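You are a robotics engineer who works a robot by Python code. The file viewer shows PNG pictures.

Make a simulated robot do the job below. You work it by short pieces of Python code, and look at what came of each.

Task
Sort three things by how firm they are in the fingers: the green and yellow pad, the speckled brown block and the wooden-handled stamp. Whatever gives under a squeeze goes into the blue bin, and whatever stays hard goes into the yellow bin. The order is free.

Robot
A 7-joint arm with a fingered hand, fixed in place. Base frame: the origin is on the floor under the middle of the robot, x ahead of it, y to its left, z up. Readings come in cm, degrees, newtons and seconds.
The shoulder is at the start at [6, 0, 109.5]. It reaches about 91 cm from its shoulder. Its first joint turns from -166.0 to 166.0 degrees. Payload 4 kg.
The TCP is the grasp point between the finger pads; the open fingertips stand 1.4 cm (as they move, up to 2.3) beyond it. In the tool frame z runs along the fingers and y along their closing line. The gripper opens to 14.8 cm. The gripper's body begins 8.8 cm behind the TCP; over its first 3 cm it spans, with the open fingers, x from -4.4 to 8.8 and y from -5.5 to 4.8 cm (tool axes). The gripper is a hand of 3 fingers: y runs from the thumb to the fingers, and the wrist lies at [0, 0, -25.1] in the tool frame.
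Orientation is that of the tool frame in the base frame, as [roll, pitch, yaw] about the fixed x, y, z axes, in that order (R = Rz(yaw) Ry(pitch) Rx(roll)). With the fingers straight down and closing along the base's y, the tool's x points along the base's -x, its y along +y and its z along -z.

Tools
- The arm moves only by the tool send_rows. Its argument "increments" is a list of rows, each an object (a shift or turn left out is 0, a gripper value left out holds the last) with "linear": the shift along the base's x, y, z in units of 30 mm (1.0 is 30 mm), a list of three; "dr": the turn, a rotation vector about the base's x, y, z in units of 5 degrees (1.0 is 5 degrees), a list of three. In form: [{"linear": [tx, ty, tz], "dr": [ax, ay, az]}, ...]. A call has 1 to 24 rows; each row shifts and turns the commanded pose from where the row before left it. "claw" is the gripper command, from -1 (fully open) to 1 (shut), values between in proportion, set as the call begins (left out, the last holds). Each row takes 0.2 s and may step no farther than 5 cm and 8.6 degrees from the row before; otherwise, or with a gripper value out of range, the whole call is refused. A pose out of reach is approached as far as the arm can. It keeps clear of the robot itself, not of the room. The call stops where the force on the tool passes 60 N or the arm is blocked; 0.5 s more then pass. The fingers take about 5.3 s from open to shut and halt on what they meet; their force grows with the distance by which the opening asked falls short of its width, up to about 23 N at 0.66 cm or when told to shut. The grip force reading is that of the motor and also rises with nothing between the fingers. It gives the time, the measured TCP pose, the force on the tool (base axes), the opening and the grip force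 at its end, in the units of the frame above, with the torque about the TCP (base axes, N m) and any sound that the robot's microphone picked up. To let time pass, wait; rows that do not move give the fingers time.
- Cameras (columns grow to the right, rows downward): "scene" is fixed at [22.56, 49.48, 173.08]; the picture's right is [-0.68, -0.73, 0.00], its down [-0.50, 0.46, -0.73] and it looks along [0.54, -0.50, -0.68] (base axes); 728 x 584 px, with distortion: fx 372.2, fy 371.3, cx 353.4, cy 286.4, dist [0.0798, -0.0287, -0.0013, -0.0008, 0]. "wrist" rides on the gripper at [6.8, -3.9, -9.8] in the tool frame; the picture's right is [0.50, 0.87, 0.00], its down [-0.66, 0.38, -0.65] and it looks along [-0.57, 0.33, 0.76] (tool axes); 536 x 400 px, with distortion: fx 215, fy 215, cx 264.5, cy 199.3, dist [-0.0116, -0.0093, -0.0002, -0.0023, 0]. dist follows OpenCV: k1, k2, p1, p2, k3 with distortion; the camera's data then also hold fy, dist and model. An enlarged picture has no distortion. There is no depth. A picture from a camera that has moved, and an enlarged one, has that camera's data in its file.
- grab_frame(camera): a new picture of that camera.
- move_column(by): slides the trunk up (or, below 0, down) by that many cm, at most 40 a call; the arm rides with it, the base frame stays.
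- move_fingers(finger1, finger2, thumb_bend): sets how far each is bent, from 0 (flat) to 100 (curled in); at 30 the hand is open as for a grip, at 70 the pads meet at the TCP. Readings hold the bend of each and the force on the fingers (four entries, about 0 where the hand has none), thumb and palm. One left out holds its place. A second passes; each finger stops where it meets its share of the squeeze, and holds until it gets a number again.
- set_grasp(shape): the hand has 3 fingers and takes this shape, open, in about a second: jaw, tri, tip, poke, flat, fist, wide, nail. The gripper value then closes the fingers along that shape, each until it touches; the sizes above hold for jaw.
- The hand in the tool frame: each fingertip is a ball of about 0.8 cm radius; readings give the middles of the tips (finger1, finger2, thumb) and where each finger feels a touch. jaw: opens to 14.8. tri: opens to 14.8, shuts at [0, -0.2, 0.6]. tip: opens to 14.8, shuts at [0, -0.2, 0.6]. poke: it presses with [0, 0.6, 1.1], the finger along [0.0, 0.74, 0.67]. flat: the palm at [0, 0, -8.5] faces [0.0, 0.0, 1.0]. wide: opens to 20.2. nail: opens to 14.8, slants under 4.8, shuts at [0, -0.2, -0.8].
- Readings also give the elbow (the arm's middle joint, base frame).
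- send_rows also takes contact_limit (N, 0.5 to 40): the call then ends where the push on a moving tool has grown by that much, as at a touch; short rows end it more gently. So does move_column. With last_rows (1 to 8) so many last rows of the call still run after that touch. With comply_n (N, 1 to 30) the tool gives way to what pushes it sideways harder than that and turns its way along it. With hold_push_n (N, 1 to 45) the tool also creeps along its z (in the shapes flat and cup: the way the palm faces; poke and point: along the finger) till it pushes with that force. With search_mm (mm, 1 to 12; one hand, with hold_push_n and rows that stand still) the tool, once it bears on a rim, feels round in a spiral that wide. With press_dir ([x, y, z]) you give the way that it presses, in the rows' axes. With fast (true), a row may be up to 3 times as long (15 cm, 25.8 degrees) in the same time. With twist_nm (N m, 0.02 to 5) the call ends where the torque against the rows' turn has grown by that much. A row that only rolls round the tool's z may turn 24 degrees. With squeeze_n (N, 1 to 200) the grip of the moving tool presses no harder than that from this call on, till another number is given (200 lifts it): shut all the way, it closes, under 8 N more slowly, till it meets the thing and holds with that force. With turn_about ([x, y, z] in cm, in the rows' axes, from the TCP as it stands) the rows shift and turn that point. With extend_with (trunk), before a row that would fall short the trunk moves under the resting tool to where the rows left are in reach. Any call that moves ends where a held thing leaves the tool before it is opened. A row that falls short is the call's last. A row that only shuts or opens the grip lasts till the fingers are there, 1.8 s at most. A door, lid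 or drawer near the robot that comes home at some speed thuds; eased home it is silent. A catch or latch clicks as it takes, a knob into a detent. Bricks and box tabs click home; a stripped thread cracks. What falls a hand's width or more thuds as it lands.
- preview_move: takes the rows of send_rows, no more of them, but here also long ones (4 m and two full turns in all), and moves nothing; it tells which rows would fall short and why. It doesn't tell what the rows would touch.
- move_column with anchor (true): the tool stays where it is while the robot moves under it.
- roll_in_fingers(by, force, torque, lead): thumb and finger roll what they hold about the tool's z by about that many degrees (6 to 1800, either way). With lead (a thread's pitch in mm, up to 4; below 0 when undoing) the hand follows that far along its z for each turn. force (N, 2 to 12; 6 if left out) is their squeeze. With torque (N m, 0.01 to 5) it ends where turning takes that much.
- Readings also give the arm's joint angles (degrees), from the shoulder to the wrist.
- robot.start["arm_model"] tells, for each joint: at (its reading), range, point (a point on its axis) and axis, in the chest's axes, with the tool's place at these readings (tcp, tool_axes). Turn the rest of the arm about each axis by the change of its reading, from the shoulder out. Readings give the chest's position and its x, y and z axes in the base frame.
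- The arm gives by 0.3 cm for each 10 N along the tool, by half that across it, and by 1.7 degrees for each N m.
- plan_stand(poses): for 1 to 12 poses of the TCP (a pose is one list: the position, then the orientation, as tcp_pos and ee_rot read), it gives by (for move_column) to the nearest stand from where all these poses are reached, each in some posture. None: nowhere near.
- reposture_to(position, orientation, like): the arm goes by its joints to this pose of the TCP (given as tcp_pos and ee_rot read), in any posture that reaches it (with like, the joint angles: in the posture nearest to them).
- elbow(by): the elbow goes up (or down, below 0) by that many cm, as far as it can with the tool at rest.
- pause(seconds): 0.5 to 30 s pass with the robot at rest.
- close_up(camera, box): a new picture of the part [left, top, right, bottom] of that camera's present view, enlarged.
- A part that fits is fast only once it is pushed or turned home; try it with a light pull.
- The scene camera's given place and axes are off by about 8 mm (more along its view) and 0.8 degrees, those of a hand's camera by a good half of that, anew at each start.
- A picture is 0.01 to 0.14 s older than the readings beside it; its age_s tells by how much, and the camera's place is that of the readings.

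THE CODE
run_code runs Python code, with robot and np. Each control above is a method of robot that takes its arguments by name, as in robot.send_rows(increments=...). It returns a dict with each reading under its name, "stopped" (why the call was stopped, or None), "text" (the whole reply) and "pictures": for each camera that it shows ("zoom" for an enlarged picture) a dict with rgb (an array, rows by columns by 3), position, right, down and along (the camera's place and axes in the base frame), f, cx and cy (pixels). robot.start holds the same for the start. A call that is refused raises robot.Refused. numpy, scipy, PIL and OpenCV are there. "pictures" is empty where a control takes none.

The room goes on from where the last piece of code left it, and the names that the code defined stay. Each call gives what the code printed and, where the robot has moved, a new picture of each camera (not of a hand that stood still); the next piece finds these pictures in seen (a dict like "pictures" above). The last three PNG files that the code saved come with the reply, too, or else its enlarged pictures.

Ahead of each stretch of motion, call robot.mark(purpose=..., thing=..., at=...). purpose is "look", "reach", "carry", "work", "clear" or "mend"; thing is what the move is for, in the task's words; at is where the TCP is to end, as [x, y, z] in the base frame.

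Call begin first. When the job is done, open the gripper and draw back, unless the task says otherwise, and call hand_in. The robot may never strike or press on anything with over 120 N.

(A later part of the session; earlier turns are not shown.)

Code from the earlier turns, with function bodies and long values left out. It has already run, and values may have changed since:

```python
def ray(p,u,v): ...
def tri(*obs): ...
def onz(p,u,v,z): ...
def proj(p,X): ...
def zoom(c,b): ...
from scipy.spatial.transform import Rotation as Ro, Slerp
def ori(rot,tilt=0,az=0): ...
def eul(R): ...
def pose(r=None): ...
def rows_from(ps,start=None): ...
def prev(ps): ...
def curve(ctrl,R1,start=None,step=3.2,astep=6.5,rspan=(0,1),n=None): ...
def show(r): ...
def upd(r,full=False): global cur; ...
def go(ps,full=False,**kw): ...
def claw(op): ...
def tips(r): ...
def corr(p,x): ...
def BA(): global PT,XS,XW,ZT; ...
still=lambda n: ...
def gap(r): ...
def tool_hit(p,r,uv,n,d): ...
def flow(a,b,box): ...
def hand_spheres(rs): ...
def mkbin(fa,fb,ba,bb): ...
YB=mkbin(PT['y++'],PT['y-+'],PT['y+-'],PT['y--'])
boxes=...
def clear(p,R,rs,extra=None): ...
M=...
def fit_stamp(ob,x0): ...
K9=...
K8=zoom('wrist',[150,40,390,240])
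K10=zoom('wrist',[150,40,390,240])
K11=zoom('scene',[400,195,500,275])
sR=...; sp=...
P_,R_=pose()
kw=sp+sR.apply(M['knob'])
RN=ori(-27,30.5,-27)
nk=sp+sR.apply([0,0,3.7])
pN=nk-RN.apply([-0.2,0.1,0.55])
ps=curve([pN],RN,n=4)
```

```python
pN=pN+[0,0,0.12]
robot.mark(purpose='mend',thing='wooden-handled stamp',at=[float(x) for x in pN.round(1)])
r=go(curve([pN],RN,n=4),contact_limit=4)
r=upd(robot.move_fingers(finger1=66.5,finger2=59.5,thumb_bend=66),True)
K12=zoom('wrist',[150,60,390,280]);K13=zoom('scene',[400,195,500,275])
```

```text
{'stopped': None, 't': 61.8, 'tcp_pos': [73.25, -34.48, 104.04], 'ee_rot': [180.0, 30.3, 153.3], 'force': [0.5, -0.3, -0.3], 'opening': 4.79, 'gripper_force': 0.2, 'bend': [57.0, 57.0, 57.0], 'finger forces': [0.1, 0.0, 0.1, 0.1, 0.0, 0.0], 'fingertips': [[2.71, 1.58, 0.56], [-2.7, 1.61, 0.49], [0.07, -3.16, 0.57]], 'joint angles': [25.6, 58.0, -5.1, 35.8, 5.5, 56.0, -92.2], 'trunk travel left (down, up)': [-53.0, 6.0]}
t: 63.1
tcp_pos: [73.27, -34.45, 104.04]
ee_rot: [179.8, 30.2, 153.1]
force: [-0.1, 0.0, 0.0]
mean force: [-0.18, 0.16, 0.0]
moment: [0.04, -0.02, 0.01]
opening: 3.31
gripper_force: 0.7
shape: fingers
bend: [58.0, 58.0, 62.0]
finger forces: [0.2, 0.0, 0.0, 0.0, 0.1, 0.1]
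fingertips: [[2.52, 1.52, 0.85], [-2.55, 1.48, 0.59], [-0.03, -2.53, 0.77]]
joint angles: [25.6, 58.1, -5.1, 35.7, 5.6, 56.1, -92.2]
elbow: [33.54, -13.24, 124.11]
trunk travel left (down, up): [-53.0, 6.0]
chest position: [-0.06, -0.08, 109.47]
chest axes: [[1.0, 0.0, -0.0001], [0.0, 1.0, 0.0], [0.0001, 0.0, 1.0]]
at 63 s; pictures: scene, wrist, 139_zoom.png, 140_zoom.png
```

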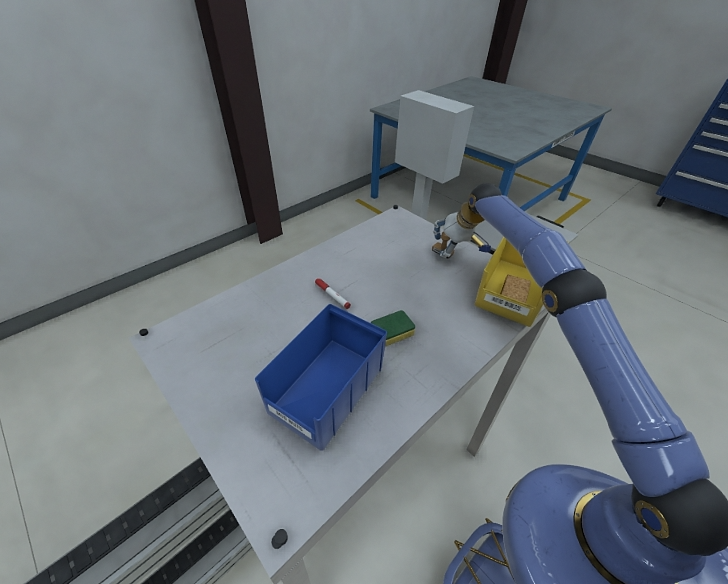

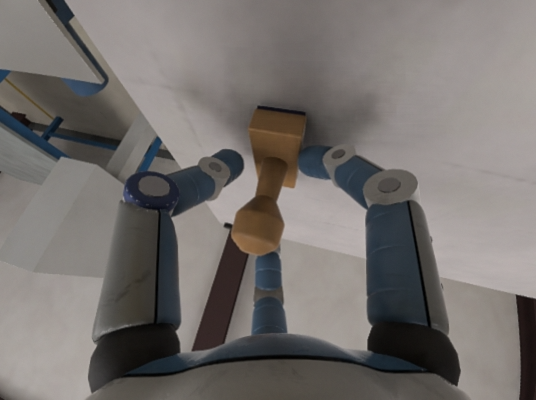

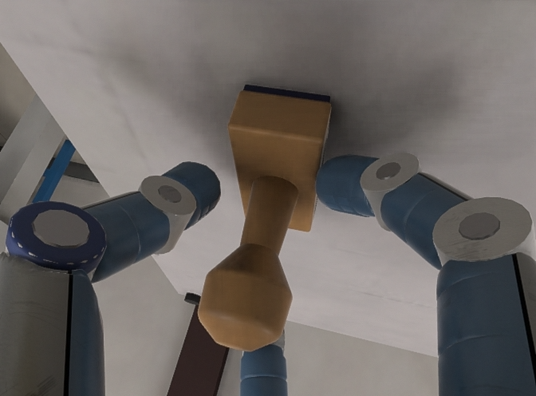

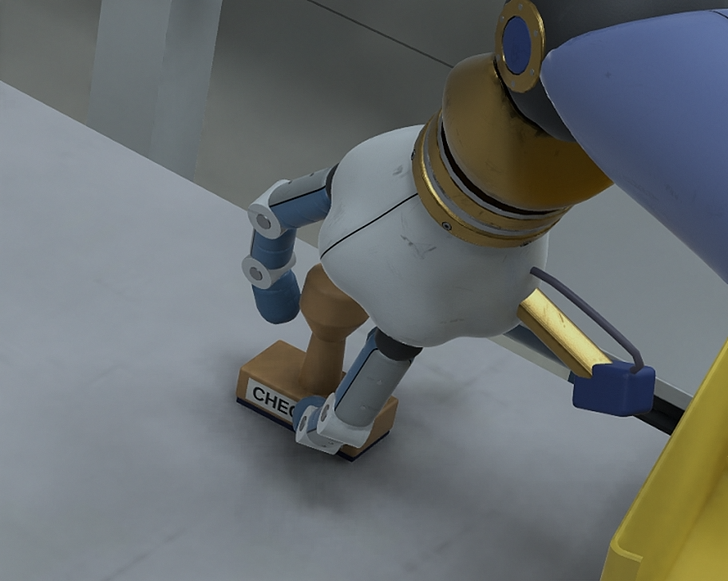

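```python
r=upd(robot.send_rows(increments=[{'linear':[0,0,0.07]},{'linear':[0,0,0.07]}]+still(4)),True)
K12=zoom('wrist',[150,60,390,280])
```

```text
t: 64.8
tcp_pos: [73.37, -34.41, 104.57]
ee_rot: [179.8, 30.2, 153.1]
force: [-1.1, -0.9, 0.3]
mean force: [0.15, 0.1, 0.03]
moment: [0.0, -0.02, -0.01]
opening: 1.62
gripper_force: 0.2
shape: fingers
bend: [63.0, 58.0, 66.0]
finger forces: [0.0, 0.0, 0.1, 0.0, 0.2, 0.0]
fingertips: [[1.78, 1.01, 0.64], [-2.55, 1.48, 0.59], [-0.04, -1.44, 0.59]]
joint angles: [25.6, 58.3, -5.1, 34.5, 5.5, 57.1, -92.0]
elbow: [33.32, -13.31, 123.74]
joints allow a turn about the tool's z of: [270.0, -90.0]
trunk travel left (down, up): [-53.0, 6.0]
chest position: [-0.06, -0.09, 109.47]
chest axes: [[1.0, 0.0, -0.0001], [0.0, 1.0, 0.0], [0.0001, 0.0, 1.0]]
at 65 s; pictures: scene, wrist, 143_zoom.png
```

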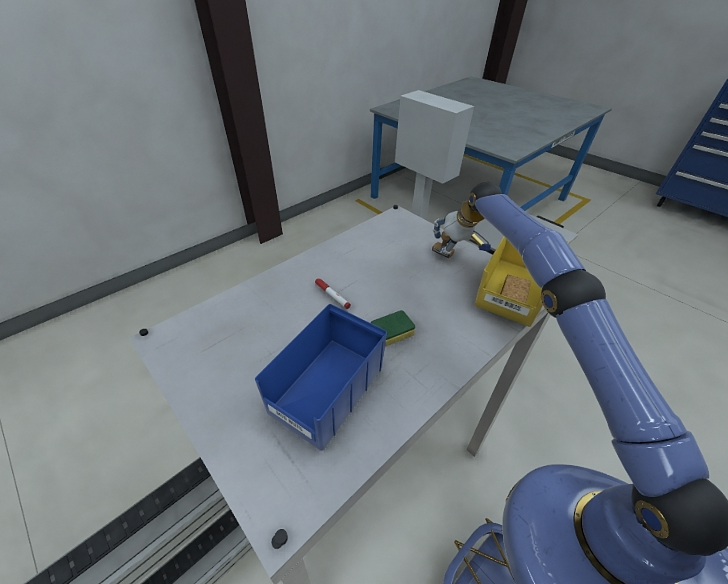

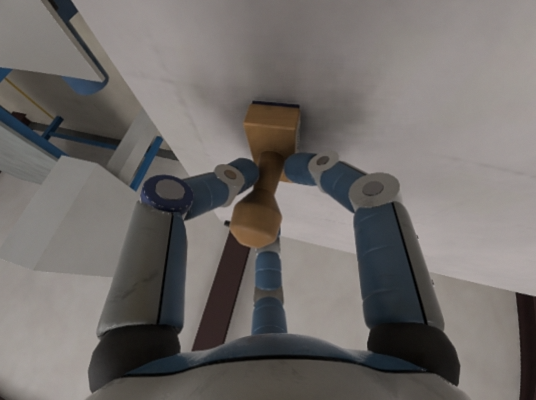

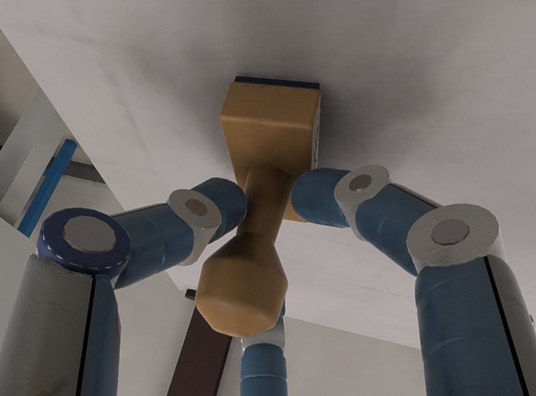

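```python
r=upd(robot.move_fingers(finger1=67,finger2=66.5,thumb_bend=66))
r=upd(robot.send_rows(increments=still(4)),True)
K14=zoom('wrist',[150,60,390,280]);K15=zoom('scene',[400,195,500,275])
```

```text
{'stopped': None, 't': 66.2, 'tcp_pos': [73.37, -34.39, 104.56], 'ee_rot': [179.8, 30.2, 153.1], 'force': [-0.7, 0.2, 0.1], 'opening': 1.08, 'gripper_force': 0.3, 'bend': [67.0, 60.0, 65.0], 'finger forces': [0.3, 0.0, 0.1, 0.0, 0.2, 0.0], 'fingertips': [[1.14, 0.74, 0.57], [-2.16, 1.26, 0.53], [-0.04, -1.66, 0.56]], 'joint angles': [25.6, 58.3, -5.1, 34.5, 5.5, 57.0, -92.0], 'trunk travel left (down, up)': [-53.0, 6.0]}
t: 67.5
tcp_pos: [73.37, -34.39, 104.56]
ee_rot: [179.8, 30.2, 153.1]
force: [0.2, 0.2, 1.3]
mean force: [-0.21, 0.1, 0.05]
moment: [0.0, 0.04, 0.03]
opening: 1.09
gripper_force: 0.3
shape: fingers
bend: [67.0, 62.0, 65.0]
finger forces: [0.4, 0.1, 0.1, 0.1, 0.1, 0.1]
fingertips: [[1.14, 0.74, 0.57], [-2.02, 1.12, 0.63], [-0.03, -1.59, 0.53]]
joint angles: [25.6, 58.3, -5.1, 34.5, 5.5, 57.1, -92.0]
elbow: [33.32, -13.31, 123.74]
joints allow a turn about the tool's z of: [270.0, -90.0]
trunk travel left (down, up): [-53.0, 6.0]
chest position: [-0.06, -0.08, 109.47]
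chest axes: [[1.0, 0.0, -0.0001], [0.0, 1.0, 0.0], [0.0001, 0.0, 1.0]]
at 67 s; pictures: scene, wrist, 147_zoom.png, 148_zoom.png
```

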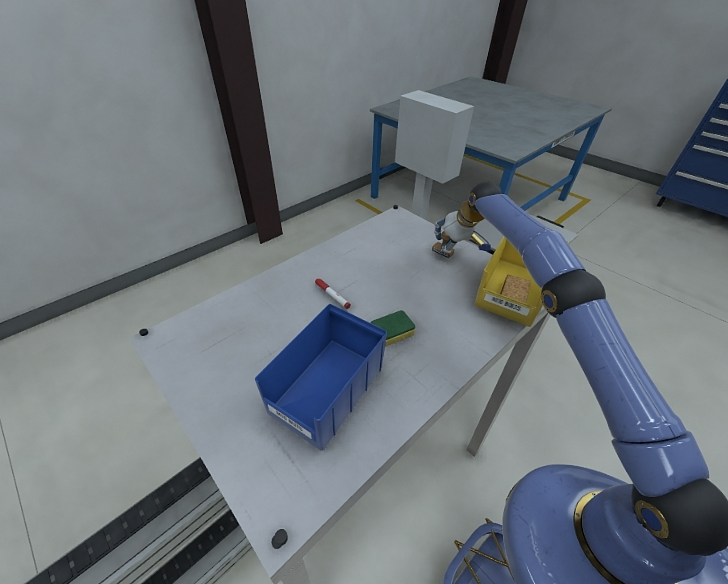

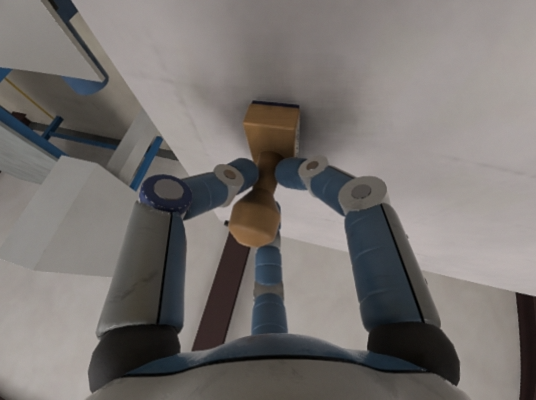

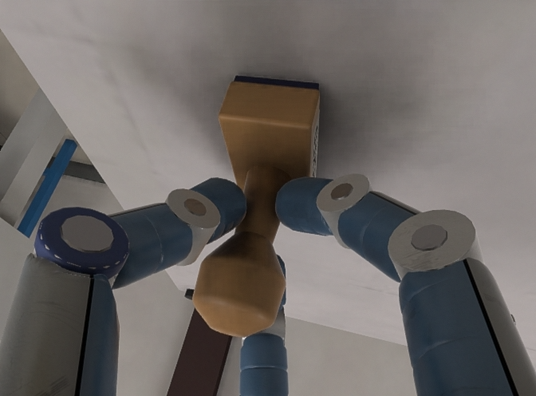

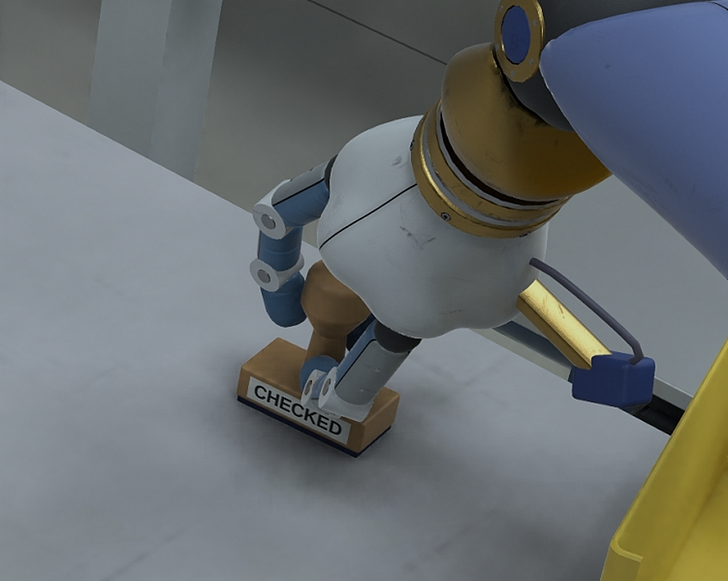

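```python
robot.mark(purpose='work',thing='wooden-handled stamp',at=[73.4,-34.4,104.6])
r=upd(robot.send_rows(increments=still(4),claw=1,squeeze_n=3),True);rn3=r
K16=zoom('wrist',[150,60,390,280]);K17=zoom('scene',[400,195,500,275])
```

```text
t: 68.6
tcp_pos: [73.37, -34.39, 104.55]
ee_rot: [179.9, 30.2, 153.1]
force: [-0.3, 0.9, 0.6]
mean force: [0.07, -0.15, 0.19]
moment: [0.02, 0.02, 0.03]
opening: 1.66
gripper_force: 3.0
shape: jaw
bend: [69.0, 65.0, 66.0]
finger forces: [1.8, 1.0, 0.0, 0.1, 1.9, 0.0]
fingertips: [[0.98, 0.58, 0.47], [-1.68, 0.85, 0.54], [0.12, -1.48, 0.49]]
touch: [[0.53, 0.24, 0.83], [-1.43, 0.55, -0.05], [-0.08, -0.79, 0.55]]
joint angles: [25.6, 58.4, -5.1, 34.5, 5.5, 57.1, -92.0]
elbow: [33.32, -13.31, 123.74]
joints allow a turn about the tool's z of: [270.0, -90.0]
trunk travel left (down, up): [-53.0, 6.0]
chest position: [-0.06, -0.08, 109.47]
chest axes: [[1.0, 0.0, -0.0001], [0.0, 1.0, 0.0], [0.0001, 0.0, 1.0]]
at 69 s; pictures: scene, wrist, 151_zoom.png, 152_zoom.png
```

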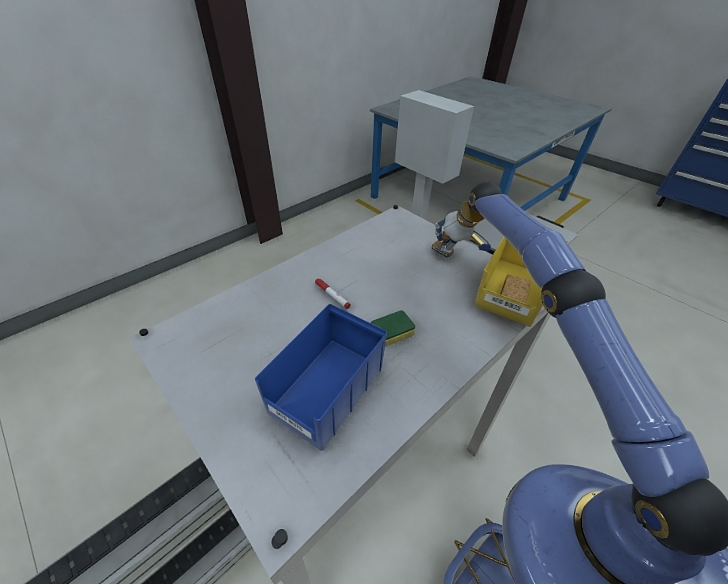

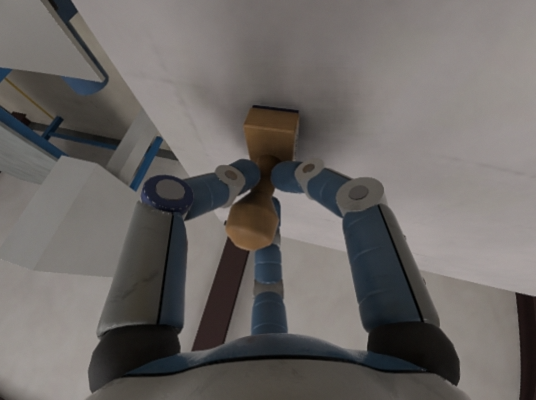

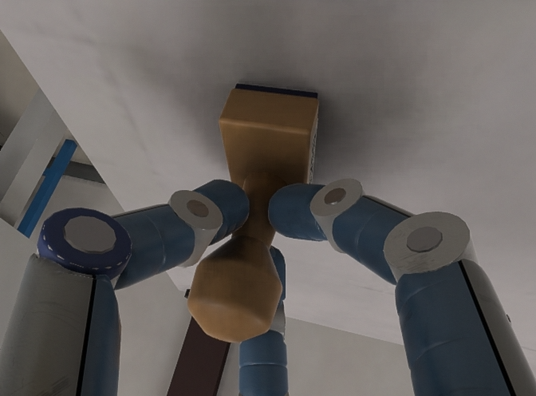

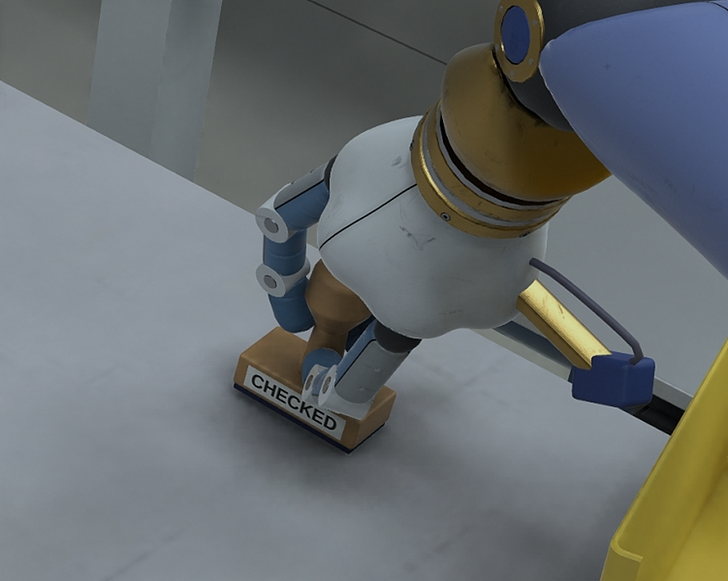

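```python
r=upd(robot.send_rows(increments=still(6),claw=1,squeeze_n=14),True);rn14=r
K18=zoom('wrist',[150,60,390,280]);K19=zoom('scene',[400,195,500,275])
for q in (rn3,rn14):
    t=np.array(q['fingertips']);print([round(float(np.linalg.norm(t[i]-t[j])),2) for i,j in((0,2),(1,2),(0,1))])
```

```text
t: 70.0
tcp_pos: [73.34, -34.37, 104.6]
ee_rot: [179.8, 30.2, 153.1]
force: [-0.1, -0.5, 0.8]
mean force: [-0.3, 0.18, 0.74]
moment: [0.0, 0.04, -0.01]
opening: 1.56
gripper_force: 13.5
shape: jaw
bend: [70.0, 66.0, 66.0]
finger forces: [9.1, 9.1, 0.0, 0.0, 11.6, 0.1]
fingertips: [[0.74, 0.38, 0.53], [-1.34, 0.74, 0.43], [0.01, -1.32, 0.5]]
touch: [[0.56, 0.21, 0.94], [-1.06, 0.35, 0.3], [-0.26, -0.88, 0.59]]
joint angles: [25.6, 58.4, -5.1, 34.4, 5.5, 57.2, -92.0]
elbow: [33.32, -13.31, 123.74]
joints allow a turn about the tool's z of: [270.0, -90.0]
trunk travel left (down, up): [-53.0, 6.0]
chest position: [-0.07, -0.08, 109.47]
chest axes: [[1.0, 0.0, 0.0], [0.0, 1.0, 0.0], [0.0, 0.0, 1.0]]
[2.23, 2.94, 2.67]
[1.85, 2.46, 2.11]
at 70 s; pictures: scene, wrist, 155_zoom.png, 156_zoom.png
```

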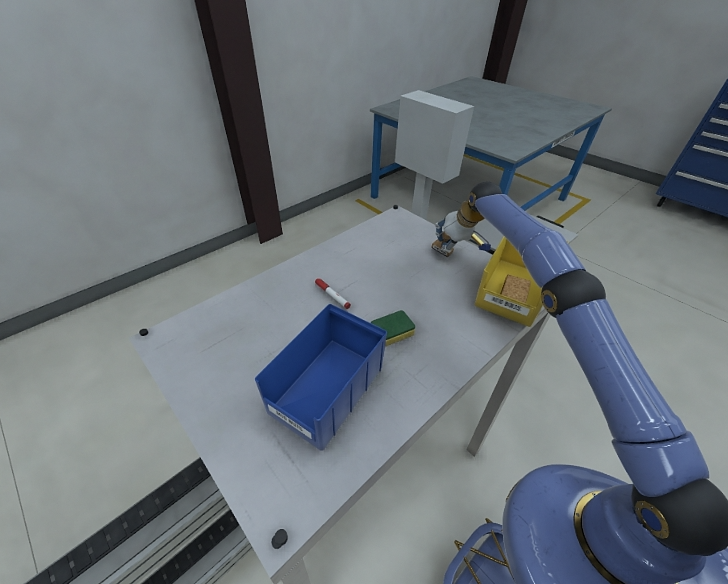

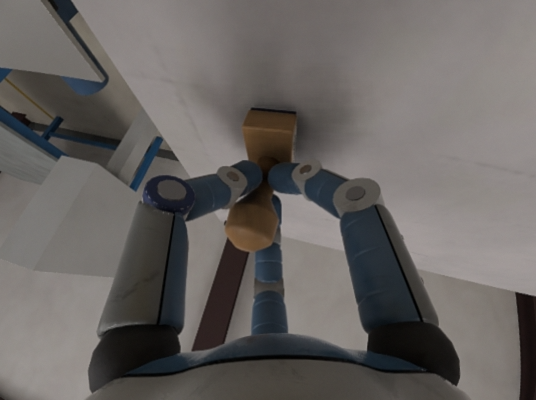

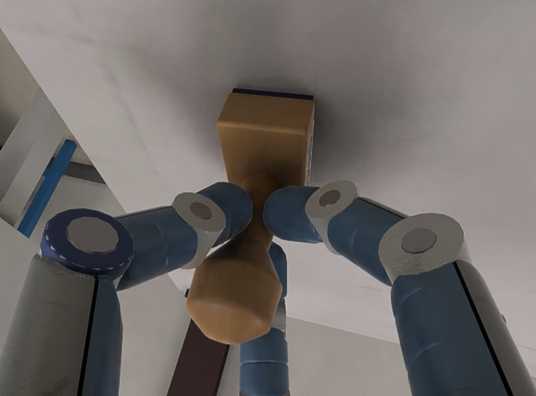

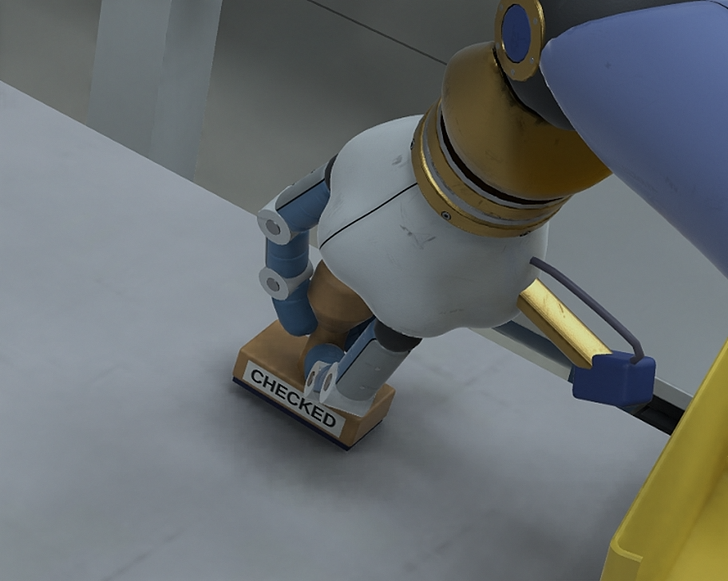

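```python
sp,sR=fit_stamp([('w',K18,'T--',(234,88)),('w',K18,'T-+',(313,95)),('w',K18,'s--',(218,122)),('w',K18,'s-+',(308,131)),('w',K18,'knob',(234,298)),
 ('s',K19,'T-+',(347,450)),('s',K19,'s--',(396,390)),('s',K19,'s++',(239,350)),('s',K19,'T--',(382,423)),('s',K19,'T++',(231,380)),('s',K19,'s-+',(360,422))],[74,-34,100.3,0,0,0.1])
P_,R_=pose();hp=R_.inv().apply(sp-P_);hR=R_.inv()*sR;print(hp,hR.apply([0,0,-1]))
SS=np.array([(*(hp+hR.apply([x,y,z])),0.1) for x in(-3,0,3) for y in(-1.45,1.45) for z in(0,1.7)])
f,ax=YB;lat=np.array([-ax[1],ax[0]])
rv=np.cross(sR.apply([0,0,1]),[0,0,1]);lev=Ro.from_rotvec(rv/np.linalg.norm(rv)*np.arcsin(np.linalg.norm(rv)))
for dyaw in (-15,-25,-35,-45,-55):
  Rp=Ro.from_euler('z',dyaw,degrees=True)*lev*R_
  for s_,l_ in ((18.2,0),(18.2,1),(18.2,2),(18.2,3)):
    b=np.r_[f+s_*ax+l_*lat,100.2];pp=b-Rp.apply(hp);X=pp+Rp.apply(SS[:,:3]);w=pp-25.1*Rp.apply([0,0,1])
    print(dyaw,l_,pp.round(1),[clear(pp+[0,0,dz],Rp,(r_,)*3) for dz,r_ in((0,1.3),(0,3),(4,3),(8,3))],((X[:,:2]-f)@ax).min().round(1),((X[:,:2]-f)@ax).max().round(1),'reach',np.linalg.norm(w-[6,0,109.5]).round(1),np.linalg.norm(w+[0,0,13.5]-[6,0,109.5]).round(1))
```

```text
res [ 0.  2.  2.  2. -0. -1. -1. -0.  1. -2.  1. -0. -1.  0.  1.  1. -0. -4.
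  2.  0. -0. -0.] 
pos [ 74.38 -34.78 100.31] rpy [-0.5 -7.   6.4] axis [-0.122 -0.005  0.992] low 99.94
[1.19108324 0.0880021  4.26963633] [0.40703506 0.05678782 0.91164555]
-15 0 [ 51.3 -40.8 104.6] [0.3, -0.3, -0.0, 1.5] 15.6 20.8 reach 53.8 59.7
-15 1 [ 52.3 -40.5 104.6] [-0.4, -0.4, 0.8, 1.5] 15.6 20.8 reach 54.3 60.2
-15 2 [ 53.2 -40.2 104.6] [-1.4, -1.4, 0.7, 1.5] 15.6 20.8 reach 54.9 60.7
-15 3 [ 54.2 -40.  104.6] [-1.4, -1.4, -0.3, 0.8] 15.6 20.8 reach 55.4 61.2
-25 0 [ 51.4 -40.7 104.6] [-1.0, -1.0, 0.0, 1.8] 15.3 21.1 reach 54.3 60.1
-25 1 [ 52.4 -40.5 104.6] [-1.7, -1.7, 0.9, 1.8] 15.3 21.1 reach 54.8 60.6
-25 2 [ 53.3 -40.2 104.6] [-0.8, -0.8, 0.8, 1.8] 15.3 21.1 reach 55.4 61.1
-25 3 [ 54.3 -39.9 104.6] [-0.7, -1.0, -0.2, 1.0] 15.3 21.1 reach 56.0 61.6
-35 0 [ 51.5 -40.7 104.6] [-1.0, -1.0, 0.2, 1.5] 15.1 21.3 reach 55.1 60.8
-35 1 [ 52.5 -40.4 104.6] [-0.0, -0.0, 1.0, 1.5] 15.1 21.3 reach 55.7 61.4
-35 2 [ 53.4 -40.1 104.6] [0.3, -0.2, 1.0, 1.5] 15.1 21.3 reach 56.3 61.9
-35 3 [ 54.4 -39.9 104.6] [-0.7, -1.0, 0.0, 1.2] 15.1 21.3 reach 56.9 62.5
-45 0 [ 51.6 -40.7 104.6] [0.8, 0.2, 0.5, 1.3] 14.9 21.5 reach 56.2 61.9
-45 1 [ 52.6 -40.4 104.6] [0.8, 0.2, 0.6, 1.3] 14.9 21.5 reach 56.8 62.4
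-45 2 [ 53.5 -40.1 104.6] [0.5, 0.0, 0.6, 1.3] 14.9 21.5 reach 57.4 63.0
-45 3 [ 54.5 -39.8 104.6] [-0.5, -1.0, -0.4, 1.0] 14.9 21.5 reach 58.1 63.5
-55 0 [ 51.7 -40.7 104.6] [0.3, -0.3, 0.1, 1.1] 14.9 21.5 reach 57.6 63.1
-55 1 [ 52.7 -40.4 104.6] [0.3, -0.3, 0.1, 1.1] 14.9 21.5 reach 58.2 63.7
-55 2 [ 53.7 -40.1 104.6] [-0.2, -0.6, -0.6, 1.0] 14.9 21.5 reach 58.9 64.3
-55 3 [ 54.6 -39.8 104.6] [-1.0, -0.8, -0.8, 0.2] 14.9 21.5 reach 59.5 64.9
at 70 s; pictures: none, as the robot has not moved
```

```python
Rp=Ro.from_euler('z',-43,degrees=True)*lev*R_
def tcp_at(s_,l_,z): return np.r_[f+s_*ax+l_*lat,z]-Rp.apply(hp)
hov=tcp_at(15.8,1.3,106.0);top=tcp_at(15.5,1.3,115)
ps=curve([P_+[-1,0.5,15],P_+[-3,1,19],top+[-1,0,5],top+[-0.5,0,2.5],hov],Rp,rspan=(0.15,0.72),n=24)
print([p.round(1).tolist() for p,_ in ps]);cl=[clear(p,R,(1.3,)*3,SS) for p,R in ps];print(cl);pv=prev(ps);print(pv)
robot.mark(purpose='carry',thing='wooden-handled stamp',at=[float(x) for x in tcp_at(18,1.3,100.2).round(1)])
if min(cl)>1.0 and pv.startswith('every'):
    r=go(ps,full=True);rH=r
    K20=zoom('wrist',[100,0,440,255]);K21=zoom('scene',[465,205,595,325])
```

```text
[[73.3, -34.3, 105.6], [73.2, -34.3, 106.8], [73.0, -34.2, 108.1], [72.9, -34.2, 109.6], [72.6, -34.2, 111.3], [72.1, -34.1, 113.0], [71.5, -34.1, 114.8], [70.6, -34.2, 116.6], [69.3, -34.3, 118.2], [67.7, -34.5, 119.6], [65.8, -34.8, 120.7], [63.8, -35.2, 121.4], [61.7, -35.6, 121.9], [59.6, -36.0, 122.0], [57.5, -36.4, 121.9], [55.6, -36.9, 121.3], [53.9, -37.3, 120.3], [52.8, -37.6, 118.8], [52.3, -37.7, 117.1], [52.1, -37.8, 115.4], [52.0, -37.9, 113.9], [52.1, -38.0, 112.5], [52.1, -38.0, 111.4], [52.2, -38.0, 110.4]]
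[1.6, 1.5, 1.7, 2.3, 3.5, 5.2, 6.9, 8.6, 8.6, 7.3, 6.1, 5.3, 5.0, 5.1, 5.0, 4.5, 3.5, 2.8, 2.5, 2.6, 2.6, 2.5, 2.3, 1.9]
would fall short: row 6, 7, 8 (row 6: the arm is stretched; short by 1.6 cm and 3.0 degrees; another posture of the arm reaches the last pose; with extend_with the robot looks for a place from which the rows are in reach)
fingertips at the last pose, as now bent (base frame): [[52.4, -37.5, 109.5], [53.5, -39.1, 110.4], [51.1, -38.7, 109.9]]
at 70 s; pictures: scene, wrist
```

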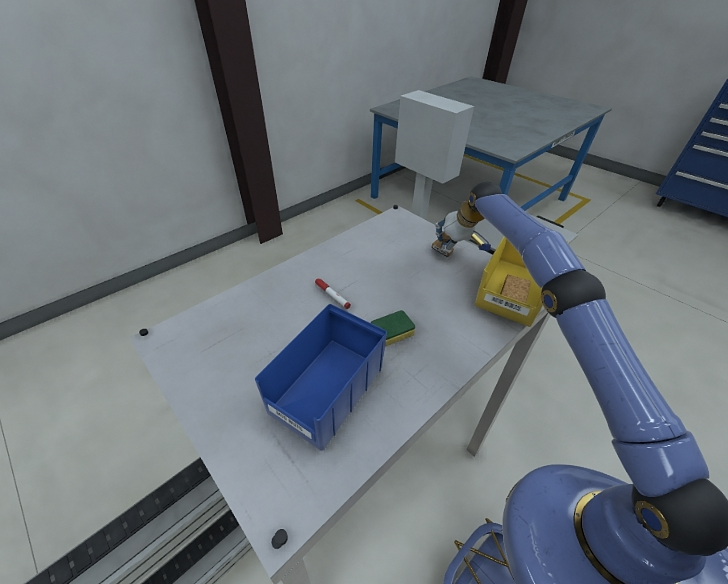

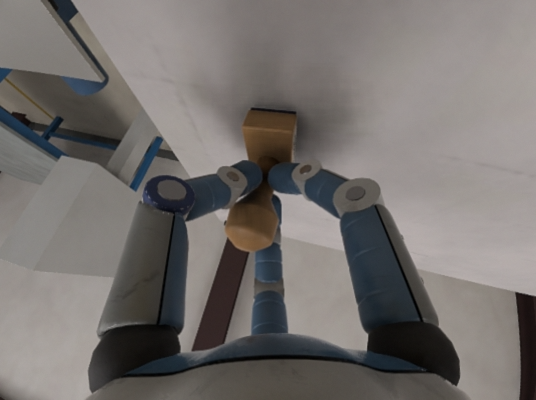

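```python
def reach(p,R): return np.linalg.norm(p-25.1*R.apply([0,0,1])-[6,0,109.5])
best=None
for a in (1.5,2.5,3.5,4.5):
 for b in (1.5,3,4.5):
  for c in (5,8,11):
   for r0 in (0.2,0.28,0.35):
    q=curve([P_+[-a,b,13],P_+[-c,b,17.5],top+[0,0,4],top+[-0.5,0,2],hov],Rp,rspan=(r0,0.78),n=24)
    m=min(clear(p,R,(1.3,)*3,SS) for p,R in q);re=max(reach(p,R) for p,R in q)
    sc_=min(m,1.4)-max(0,re-65.2)
    if best is None or sc_>best[0]:best=(sc_,m,re,q,(a,b,c,r0))
ps=best[3];print(best[1],best[2],best[4]);cl=[clear(p,R,(1.3,)*3,SS) for p,R in ps];print(cl);pv=prev(ps);print(pv,max(np.linalg.norm(x['dr'])*5 for x in rows_from(ps)))
if min(cl)>1.0 and pv.startswith('every'):
    r=go(ps,full=True);rH=r
    K20=zoom('wrist',[100,0,440,255]);K21=zoom('scene',[465,205,595,325])
```

```text
1.6 65.18254870738112 (1.5, 4.5, 8, 0.2)
[1.6, 1.6, 1.6, 2.0, 2.8, 4.0, 5.5, 7.0, 8.0, 6.5, 5.0, 3.9, 3.6, 4.0, 4.1, 3.9, 3.0, 2.4, 2.5, 2.6, 2.6, 2.5, 2.2, 1.9]
every row is in reach
fingertips at the last pose, as now bent (base frame): [[52.4, -37.5, 109.4], [53.5, -39.2, 110.4], [51.1, -38.7, 109.8]] 3.9047644270574495
t: 75.3
tcp_pos: [52.33, -38.08, 110.17]
ee_rot: [-176.1, 24.1, 112.0]
force: [0.8, -0.4, -0.1]
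moment: [0.02, 0.02, -0.01]
opening: 1.56
gripper_force: 14.5
shape: jaw
bend: [71.0, 65.0, 66.0]
finger forces: [5.1, 13.3, 0.0, 0.0, 13.2, 0.0]
fingertips: [[0.59, 0.14, 0.37], [-1.61, 0.68, 0.5], [0.03, -1.21, 0.39]]
touch: [[0.06, 0.03, 0.47], [-1.38, 0.33, 0.57], [-0.28, -0.79, 0.52]]
joint angles: [16.8, 31.3, -24.6, 73.9, -4.0, 58.6, -55.8]
elbow: [25.14, -7.4, 136.63]
joints allow a turn about the tool's z of: [260.0, -130.0]
trunk travel left (down, up): [-53.0, 6.0]
chest position: [-0.06, -0.09, 109.5]
chest axes: [[1.0, 0.0, -0.0001], [0.0, 1.0, 0.0001], [0.0001, -0.0001, 1.0]]
at 75 s; pictures: scene, wrist, 162_zoom.png, 163_zoom.png
```

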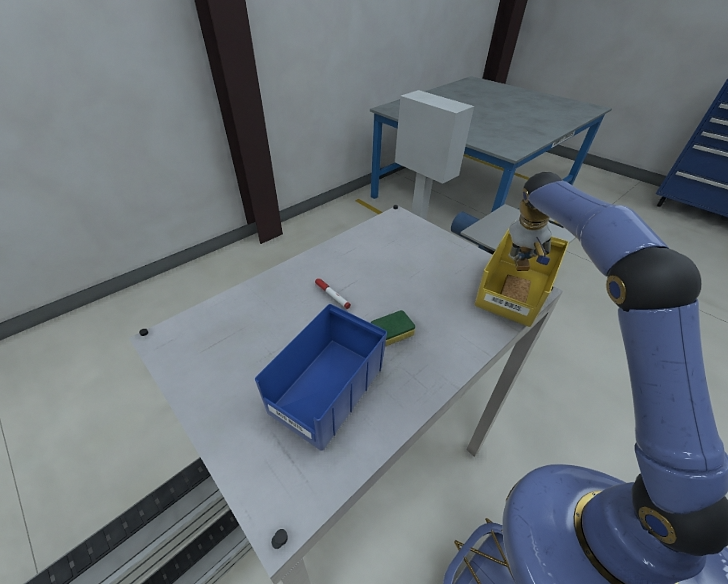

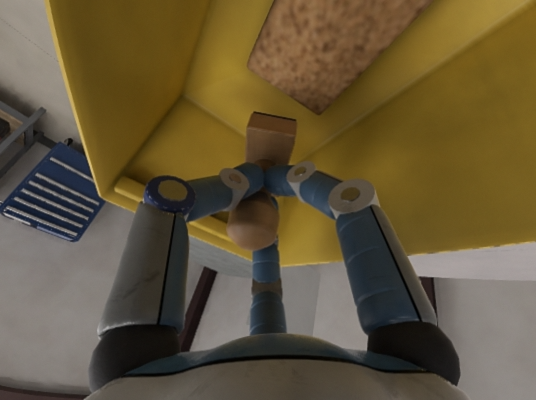

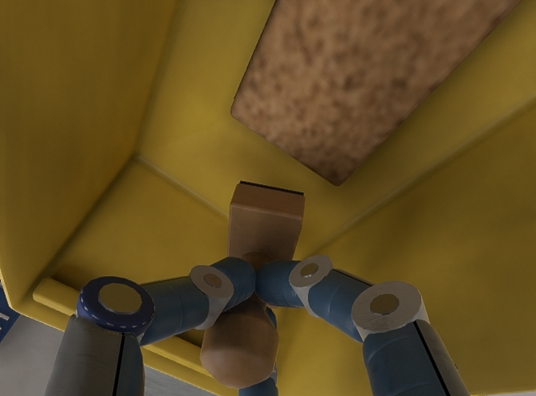

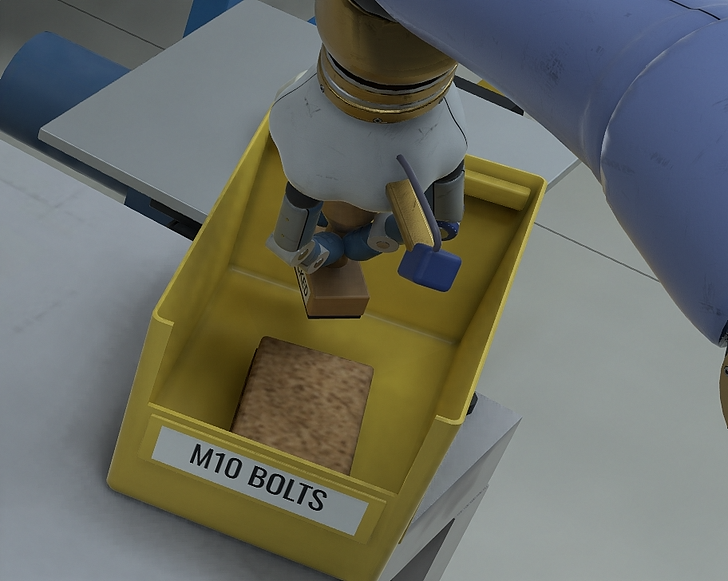

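```python
K22=zoom('wrist',[150,60,390,280])
sp,sR=fit_stamp([('w',K20,'T--',(240,181)),('w',K20,'T-+',(303,193)),('w',K20,'s--',(230,204)),('w',K20,'s-+',(303,219)),('w',K20,'knob',(239,350)),
 ('s',K21,'T-+',(309,319)),('s',K21,'T--',(361,319)),('s',K21,'s--',(369,297))],[53,-39,106,0,0,-0.6])
def bl(X):return np.array([(X[:2]-f)@ax,(X[:2]-f)@lat,X[2]]).round(2)
a,b=corr(K20,XW),corr(K21,XS)
print('block',bl(onz(a,231,113,102.7)),bl(onz(a,339,185,102.7)))
print('floor corner',bl(onz(a,135,155,100.2)),bl(tri((a,135,155),(b,458,344))[0]))
t_=tri((a,36,290),(b,527,201));print('ledge',bl(t_[0]),t_[1]);t_=tri((a,10,310),(b,545,179));print('rim',bl(t_[0]),t_[1])
P_,R_=pose();hp=R_.inv().apply(sp-P_);hR=R_.inv()*sR;print(bl(sp),hp,hR.apply([0,0,-1]),hp+hR.apply(M['knob']))
```

```text
res [-1. -2.  1. -1. -0. -1. -0. -1.  0. -1. -1. -4. -0. -4. -0. -3.] 
pos [ 52.39 -39.57 105.96] rpy [ -5.7  -4.3 -48.5] axis [0.026 0.122 0.992] low 105.6
block [ 14.58  -2.83 102.7 ] [ 14.01   3.26 102.7 ]
floor corner [ 22.92  -6.66 100.2 ] [23.84 -6.89 99.38]
ledge [ 22.28  -6.8  111.24] [0.18, 0.18]
rim [ 22.86  -7.24 112.47] [0.1, 0.1]
[ 16.69   1.17 105.96] [ 0.43535648 -0.20652761  4.43885118] [ 0.31050911 -0.00493178  0.95055761] [-1.50532543 -0.17570398 -1.50213389]
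at 75 s; pictures: 165_zoom.png
```

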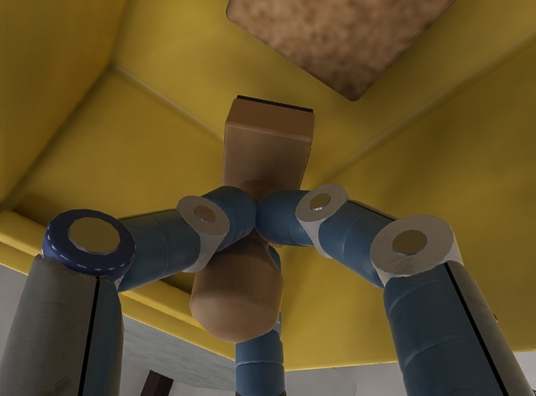

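```python
boxes[3]=((21.8,-7.4,110.5),(23.2,7.4,111.7))
SS=np.array([(*(hp+hR.apply([x,y,z])),0.1) for x in(-3,0,3) for y in(-1.45,1.45) for z in(0,1.7)])
rv=np.cross(sR.apply([0,0,1]),[0,0,1]);lev=Ro.from_rotvec(rv*0.85)
Rp=lev*R_
pp=tcp_at(18.05,1.0,100.2);X=pp+Rp.apply(SS[:,:3]);print([bl(x).tolist() for x in X[::2]])
print([[clear(pp+[0,0,dz],Rp,rs) for dz in (0,2,4,6,8)] for rs in((0.8,1.7,1.2),(3,3,3),(3.3,2.5,3.3))])
ps=curve([pp+[0,0,3.8],pp+[0,0,2.5],pp+[0,0,-0.15]],Rp,rspan=(0,0.5),step=0.7,astep=2.5)
print(len(ps),[clear(p,R,(0.8,1.7,1.2),SS) for p,R in ps])
r=go(ps,contact_limit=2.5,full=True)
K23=zoom('wrist',[100,0,440,255]);K24=zoom('scene',[465,205,595,325])
```

```text
[[15.95, -1.58, 100.19], [14.72, 1.04, 100.14], [18.66, -0.31, 100.22], [17.44, 2.31, 100.18], [21.38, 0.96, 100.26], [20.15, 3.58, 100.21]]
[[0.9, 1.1, 1.7, 2.1, 2.5], [0.4, 0.8, 1.1, 1.3, 1.7], [0.6, 0.9, 1.0, 1.6, 2.0]]
12 [1.9, 2.0, 1.9, 1.7, 1.5, 1.4, 1.3, 1.0, 0.9, 0.9, 0.9, 0.9]
t: 78.6
tcp_pos: [52.45, -39.77, 104.79]
ee_rot: [-179.9, 19.0, 110.5]
force: [0.1, -0.1, 0.8]
moment: [-0.01, 0.05, 0.03]
opening: 1.55
gripper_force: 11.9
shape: jaw
bend: [71.0, 65.0, 66.0]
finger forces: [3.0, 12.0, 0.0, 0.1, 11.5, 0.1]
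fingertips: [[0.55, 0.31, 0.41], [-1.62, 0.87, 0.48], [0.05, -1.13, 0.43]]
touch: [[0.18, 0.05, 0.63], [-1.32, 0.4, 0.43], [-0.34, -0.72, 0.35]]
joint angles: [24.0, 36.2, -20.6, 73.0, 3.0, 56.0, -60.9]
elbow: [26.13, -10.55, 134.88]
joints allow a turn about the tool's z of: [260.0, -130.0]
trunk travel left (down, up): [-53.0, 6.0]
chest position: [-0.07, -0.08, 109.5]
chest axes: [[1.0, 0.0, 0.0], [0.0, 1.0, 0.0], [0.0, 0.0, 1.0]]
stopped in row 12: the force on the tool changed by as much as was asked; the commanded pose now lies on the row's line, as far along as the tool got
at 79 s; pictures: scene, wrist, 167_zoom.png, 168_zoom.png
```

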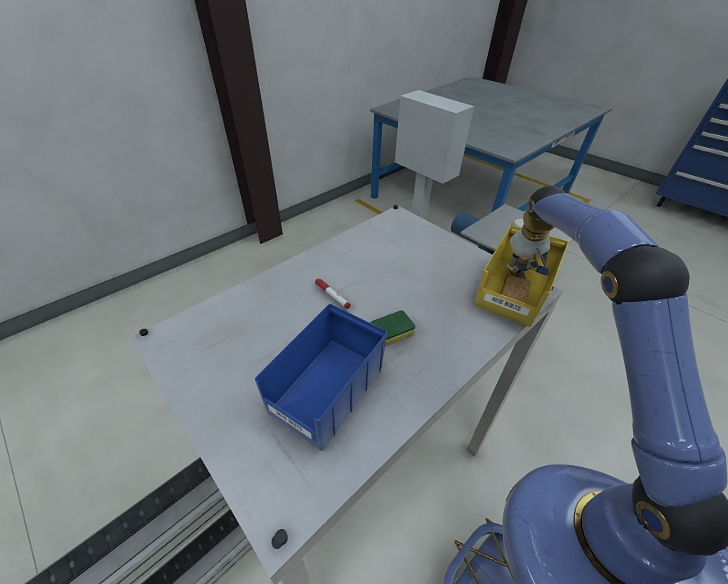

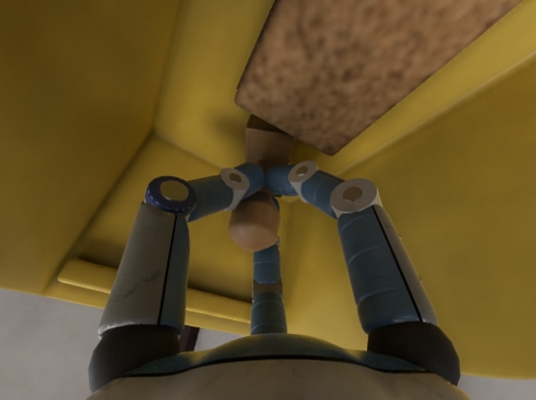

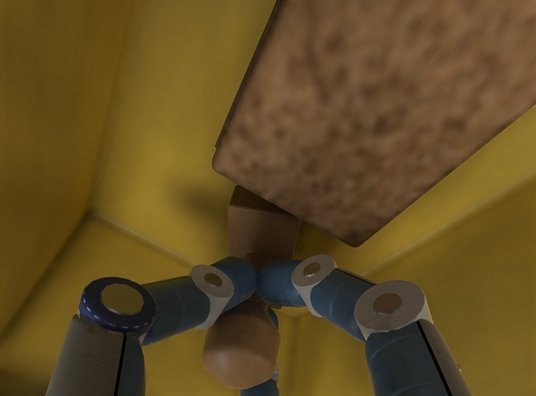

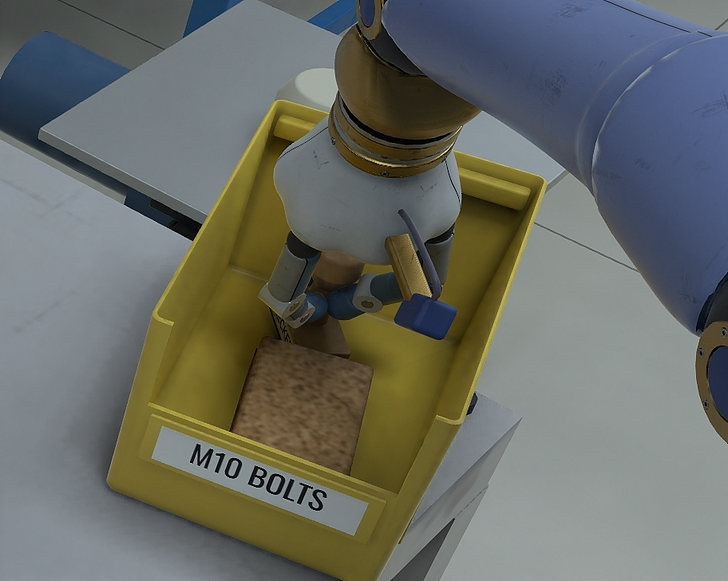

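```python
robot.mark(purpose='clear',thing='wooden-handled stamp',at=[52.4,-39,115])
r=upd(robot.send_rows(increments=still(2),claw=claw(4.8)))
K25=zoom('wrist',[150,80,390,280]);K26=zoom('scene',[465,205,595,325])
```

```text
{'stopped': None, 't': 80.3, 'tcp_pos': [52.46, -39.77, 104.79], 'ee_rot': [180.0, 19.0, 110.5], 'force': [0.0, -1.5, 1.6], 'opening': 4.89, 'gripper_force': 0.0, 'bend': [57.0, 57.0, 57.0], 'finger forces': [1.1, 0.0, 0.0, 0.0, 0.1, 0.0], 'fingertips': [[2.82, 1.76, 0.46], [-2.84, 1.5, 0.63], [0.01, -3.2, 0.59]], 'joint angles': [24.0, 36.2, -20.5, 73.0, 3.0, 56.0, -60.9], 'trunk travel left (down, up)': [-53.0, 6.0]}
at 81 s; pictures: scene, wrist, 171_zoom.png, 172_zoom.png
```

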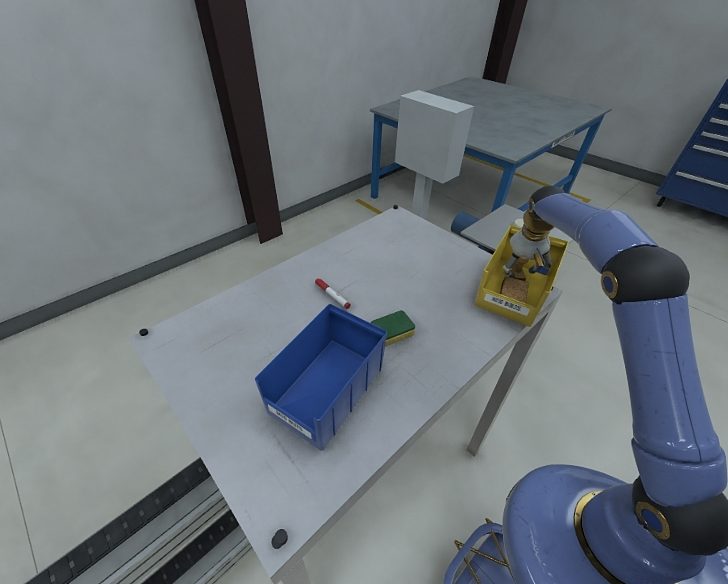

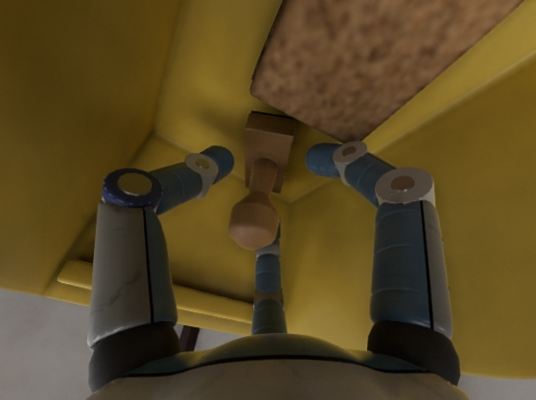

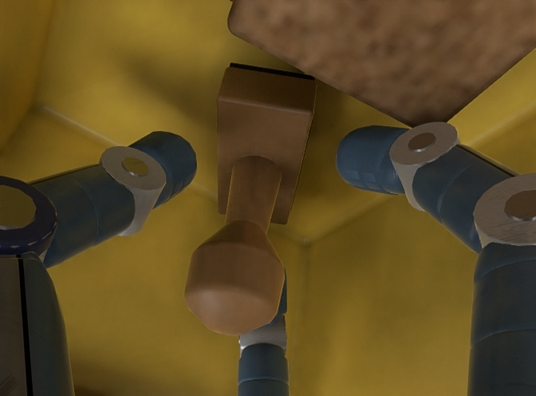

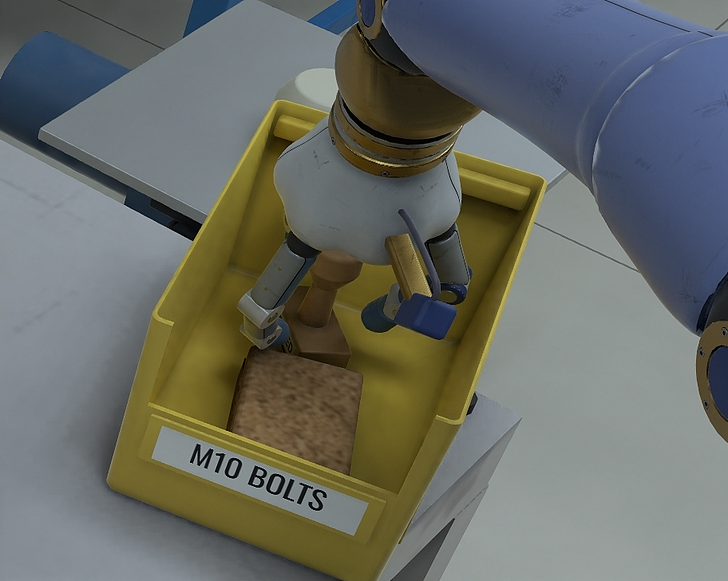

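```python
sp,sR=fit_stamp([('w',K25,'T--',(231,63)),('w',K25,'T-+',(314,76)),('w',K25,'s--',(218,98)),('w',K25,'s-+',(311,112)),('w',K25,'s++',(286,223)),('w',K25,'knob',(235,285)),
 ('s',K26,'s--',(352,353))],[53,-41,100.2,0,0,-0.8])
kw=sp+sR.apply(M['knob']);P_,R_=pose()
def kclear(p,R):
    S=hand_spheres((3.2,)*3);X=p+R.apply(S[:,:3]);return (np.linalg.norm(X-kw,axis=1)-S[:,3]-1.6).min().round(2)
sh=np.r_[0.25*ax+0.1*lat,0]
pa=[(P_+sh*k+[0,0,z],R_) for z,k in ((0.5,0.4),(1.3,0.9),(2.4,1),(3.8,1),(5.5,0.5),(7.4,-1))]
print([kclear(*q) for q in pa],[clear(p,R,(3.2,)*3) for p,R in pa])
padc=np.array([61.63,0.76,0]);RP=ori(-105.5)
gP=padc+RP.apply([-0.2,2.05,0])+[0,0,101.9];preP=gP+[0,0,6.5]
pb=curve([pa[-1][0]+[-0.5,2,8],[53,-25,119],[61,-6,116],preP],RP,start=pa[-1],rspan=(0.15,0.9),step=3.2)
cl=[clear(p,R,(min(7.15,3.2+0.3*i),)*3) for i,(p,R) in enumerate(pb)]
print(gP,len(pb),cl,clear(gP,RP,(7.15,)*3));pv=prev((pa[-1:]+pb+[(gP,RP)])[-24:]);print(pv)
if min(cl)>1 and pv.startswith('every') and min(kclear(*q) for q in pa)>0.2:
    r=go(pa)
    robot.mark(purpose='reach',thing='green and yellow pad',at=[float(x) for x in gP.round(1)])
    r=go(pb,claw=claw(12.8));rP=r
    L1=zoom('wrist',[120,0,420,225]);L2=zoom('scene',[320,235,460,365])
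```

```text
res [-2.  1.  1.  1. -1. -1.  2.  0.  0. -0.  0. -1.  1. -1.] 
pos [ 52.59 -40.93 100.4 ] rpy [ -0.3   0.8 -45.2] axis [ 0.013 -0.006  1.   ] low 100.35
[np.float64(0.28), np.float64(0.21), np.float64(0.36), np.float64(0.85), np.float64(1.9), np.float64(3.43)] [0.4, 0.4, 0.8, 0.9, 1.1, 1.7]
[6.35519948e+01 1.94352384e-02 1.01900000e+02] 18 [2.8, 3.3, 3.1, 2.9, 2.8, 3.0, 3.7, 4.2, 3.9, 5.5, 7.6, 8.9, 10.5, 11.5, 10.0, 8.4, 6.9, 5.6] 0.8
every row is in reach
fingertips at the last pose, as now bent (base frame): [[65.9, 2.3, 101.4], [64.2, -3.2, 101.4], [60.4, 0.8, 101.4]]
{'stopped': None, 't': 82.3, 'tcp_pos': [52.22, -39.66, 112.33], 'ee_rot': [179.9, 19.2, 110.5], 'force': [-0.7, -0.4, -0.1], 'opening': 4.79, 'gripper_force': 0.1, 'bend': [57.0, 57.0, 57.0], 'finger forces': [0.1, 0.0, 0.0, 0.0, 0.0, 0.0], 'fingertips': [[2.79, 1.59, 0.62], [-2.84, 1.5, 0.63], [0.01, -3.2, 0.59]], 'joint angles': [24.8, 33.7, -20.5, 63.7, 2.3, 67.4, -61.5], 'trunk travel left (down, up)': [-53.0, 6.0]}
{'stopped': None, 't': 86.5, 'tcp_pos': [63.52, 0.23, 108.43], 'ee_rot': [-179.7, -0.4, 74.7], 'force': [0.0, 0.3, 0.7], 'opening': 12.68, 'gripper_force': 0.1, 'bend': [35.0, 35.0, 35.0], 'finger forces': [0.1, 0.0, 0.1, 0.0, 0.0, 0.0], 'fingertips': [[6.11, 3.63, 0.6], [-6.2, 3.61, 0.58], [0.01, -7.3, 0.57]], 'joint angles': [-7.6, 42.5, -16.4, 52.4, 11.4, 86.6, 10.1], 'trunk travel left (down, up)': [-53.0, 6.0]}
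at 86 s; pictures: scene, wrist, 177_zoom.png, 178_zoom.png
```

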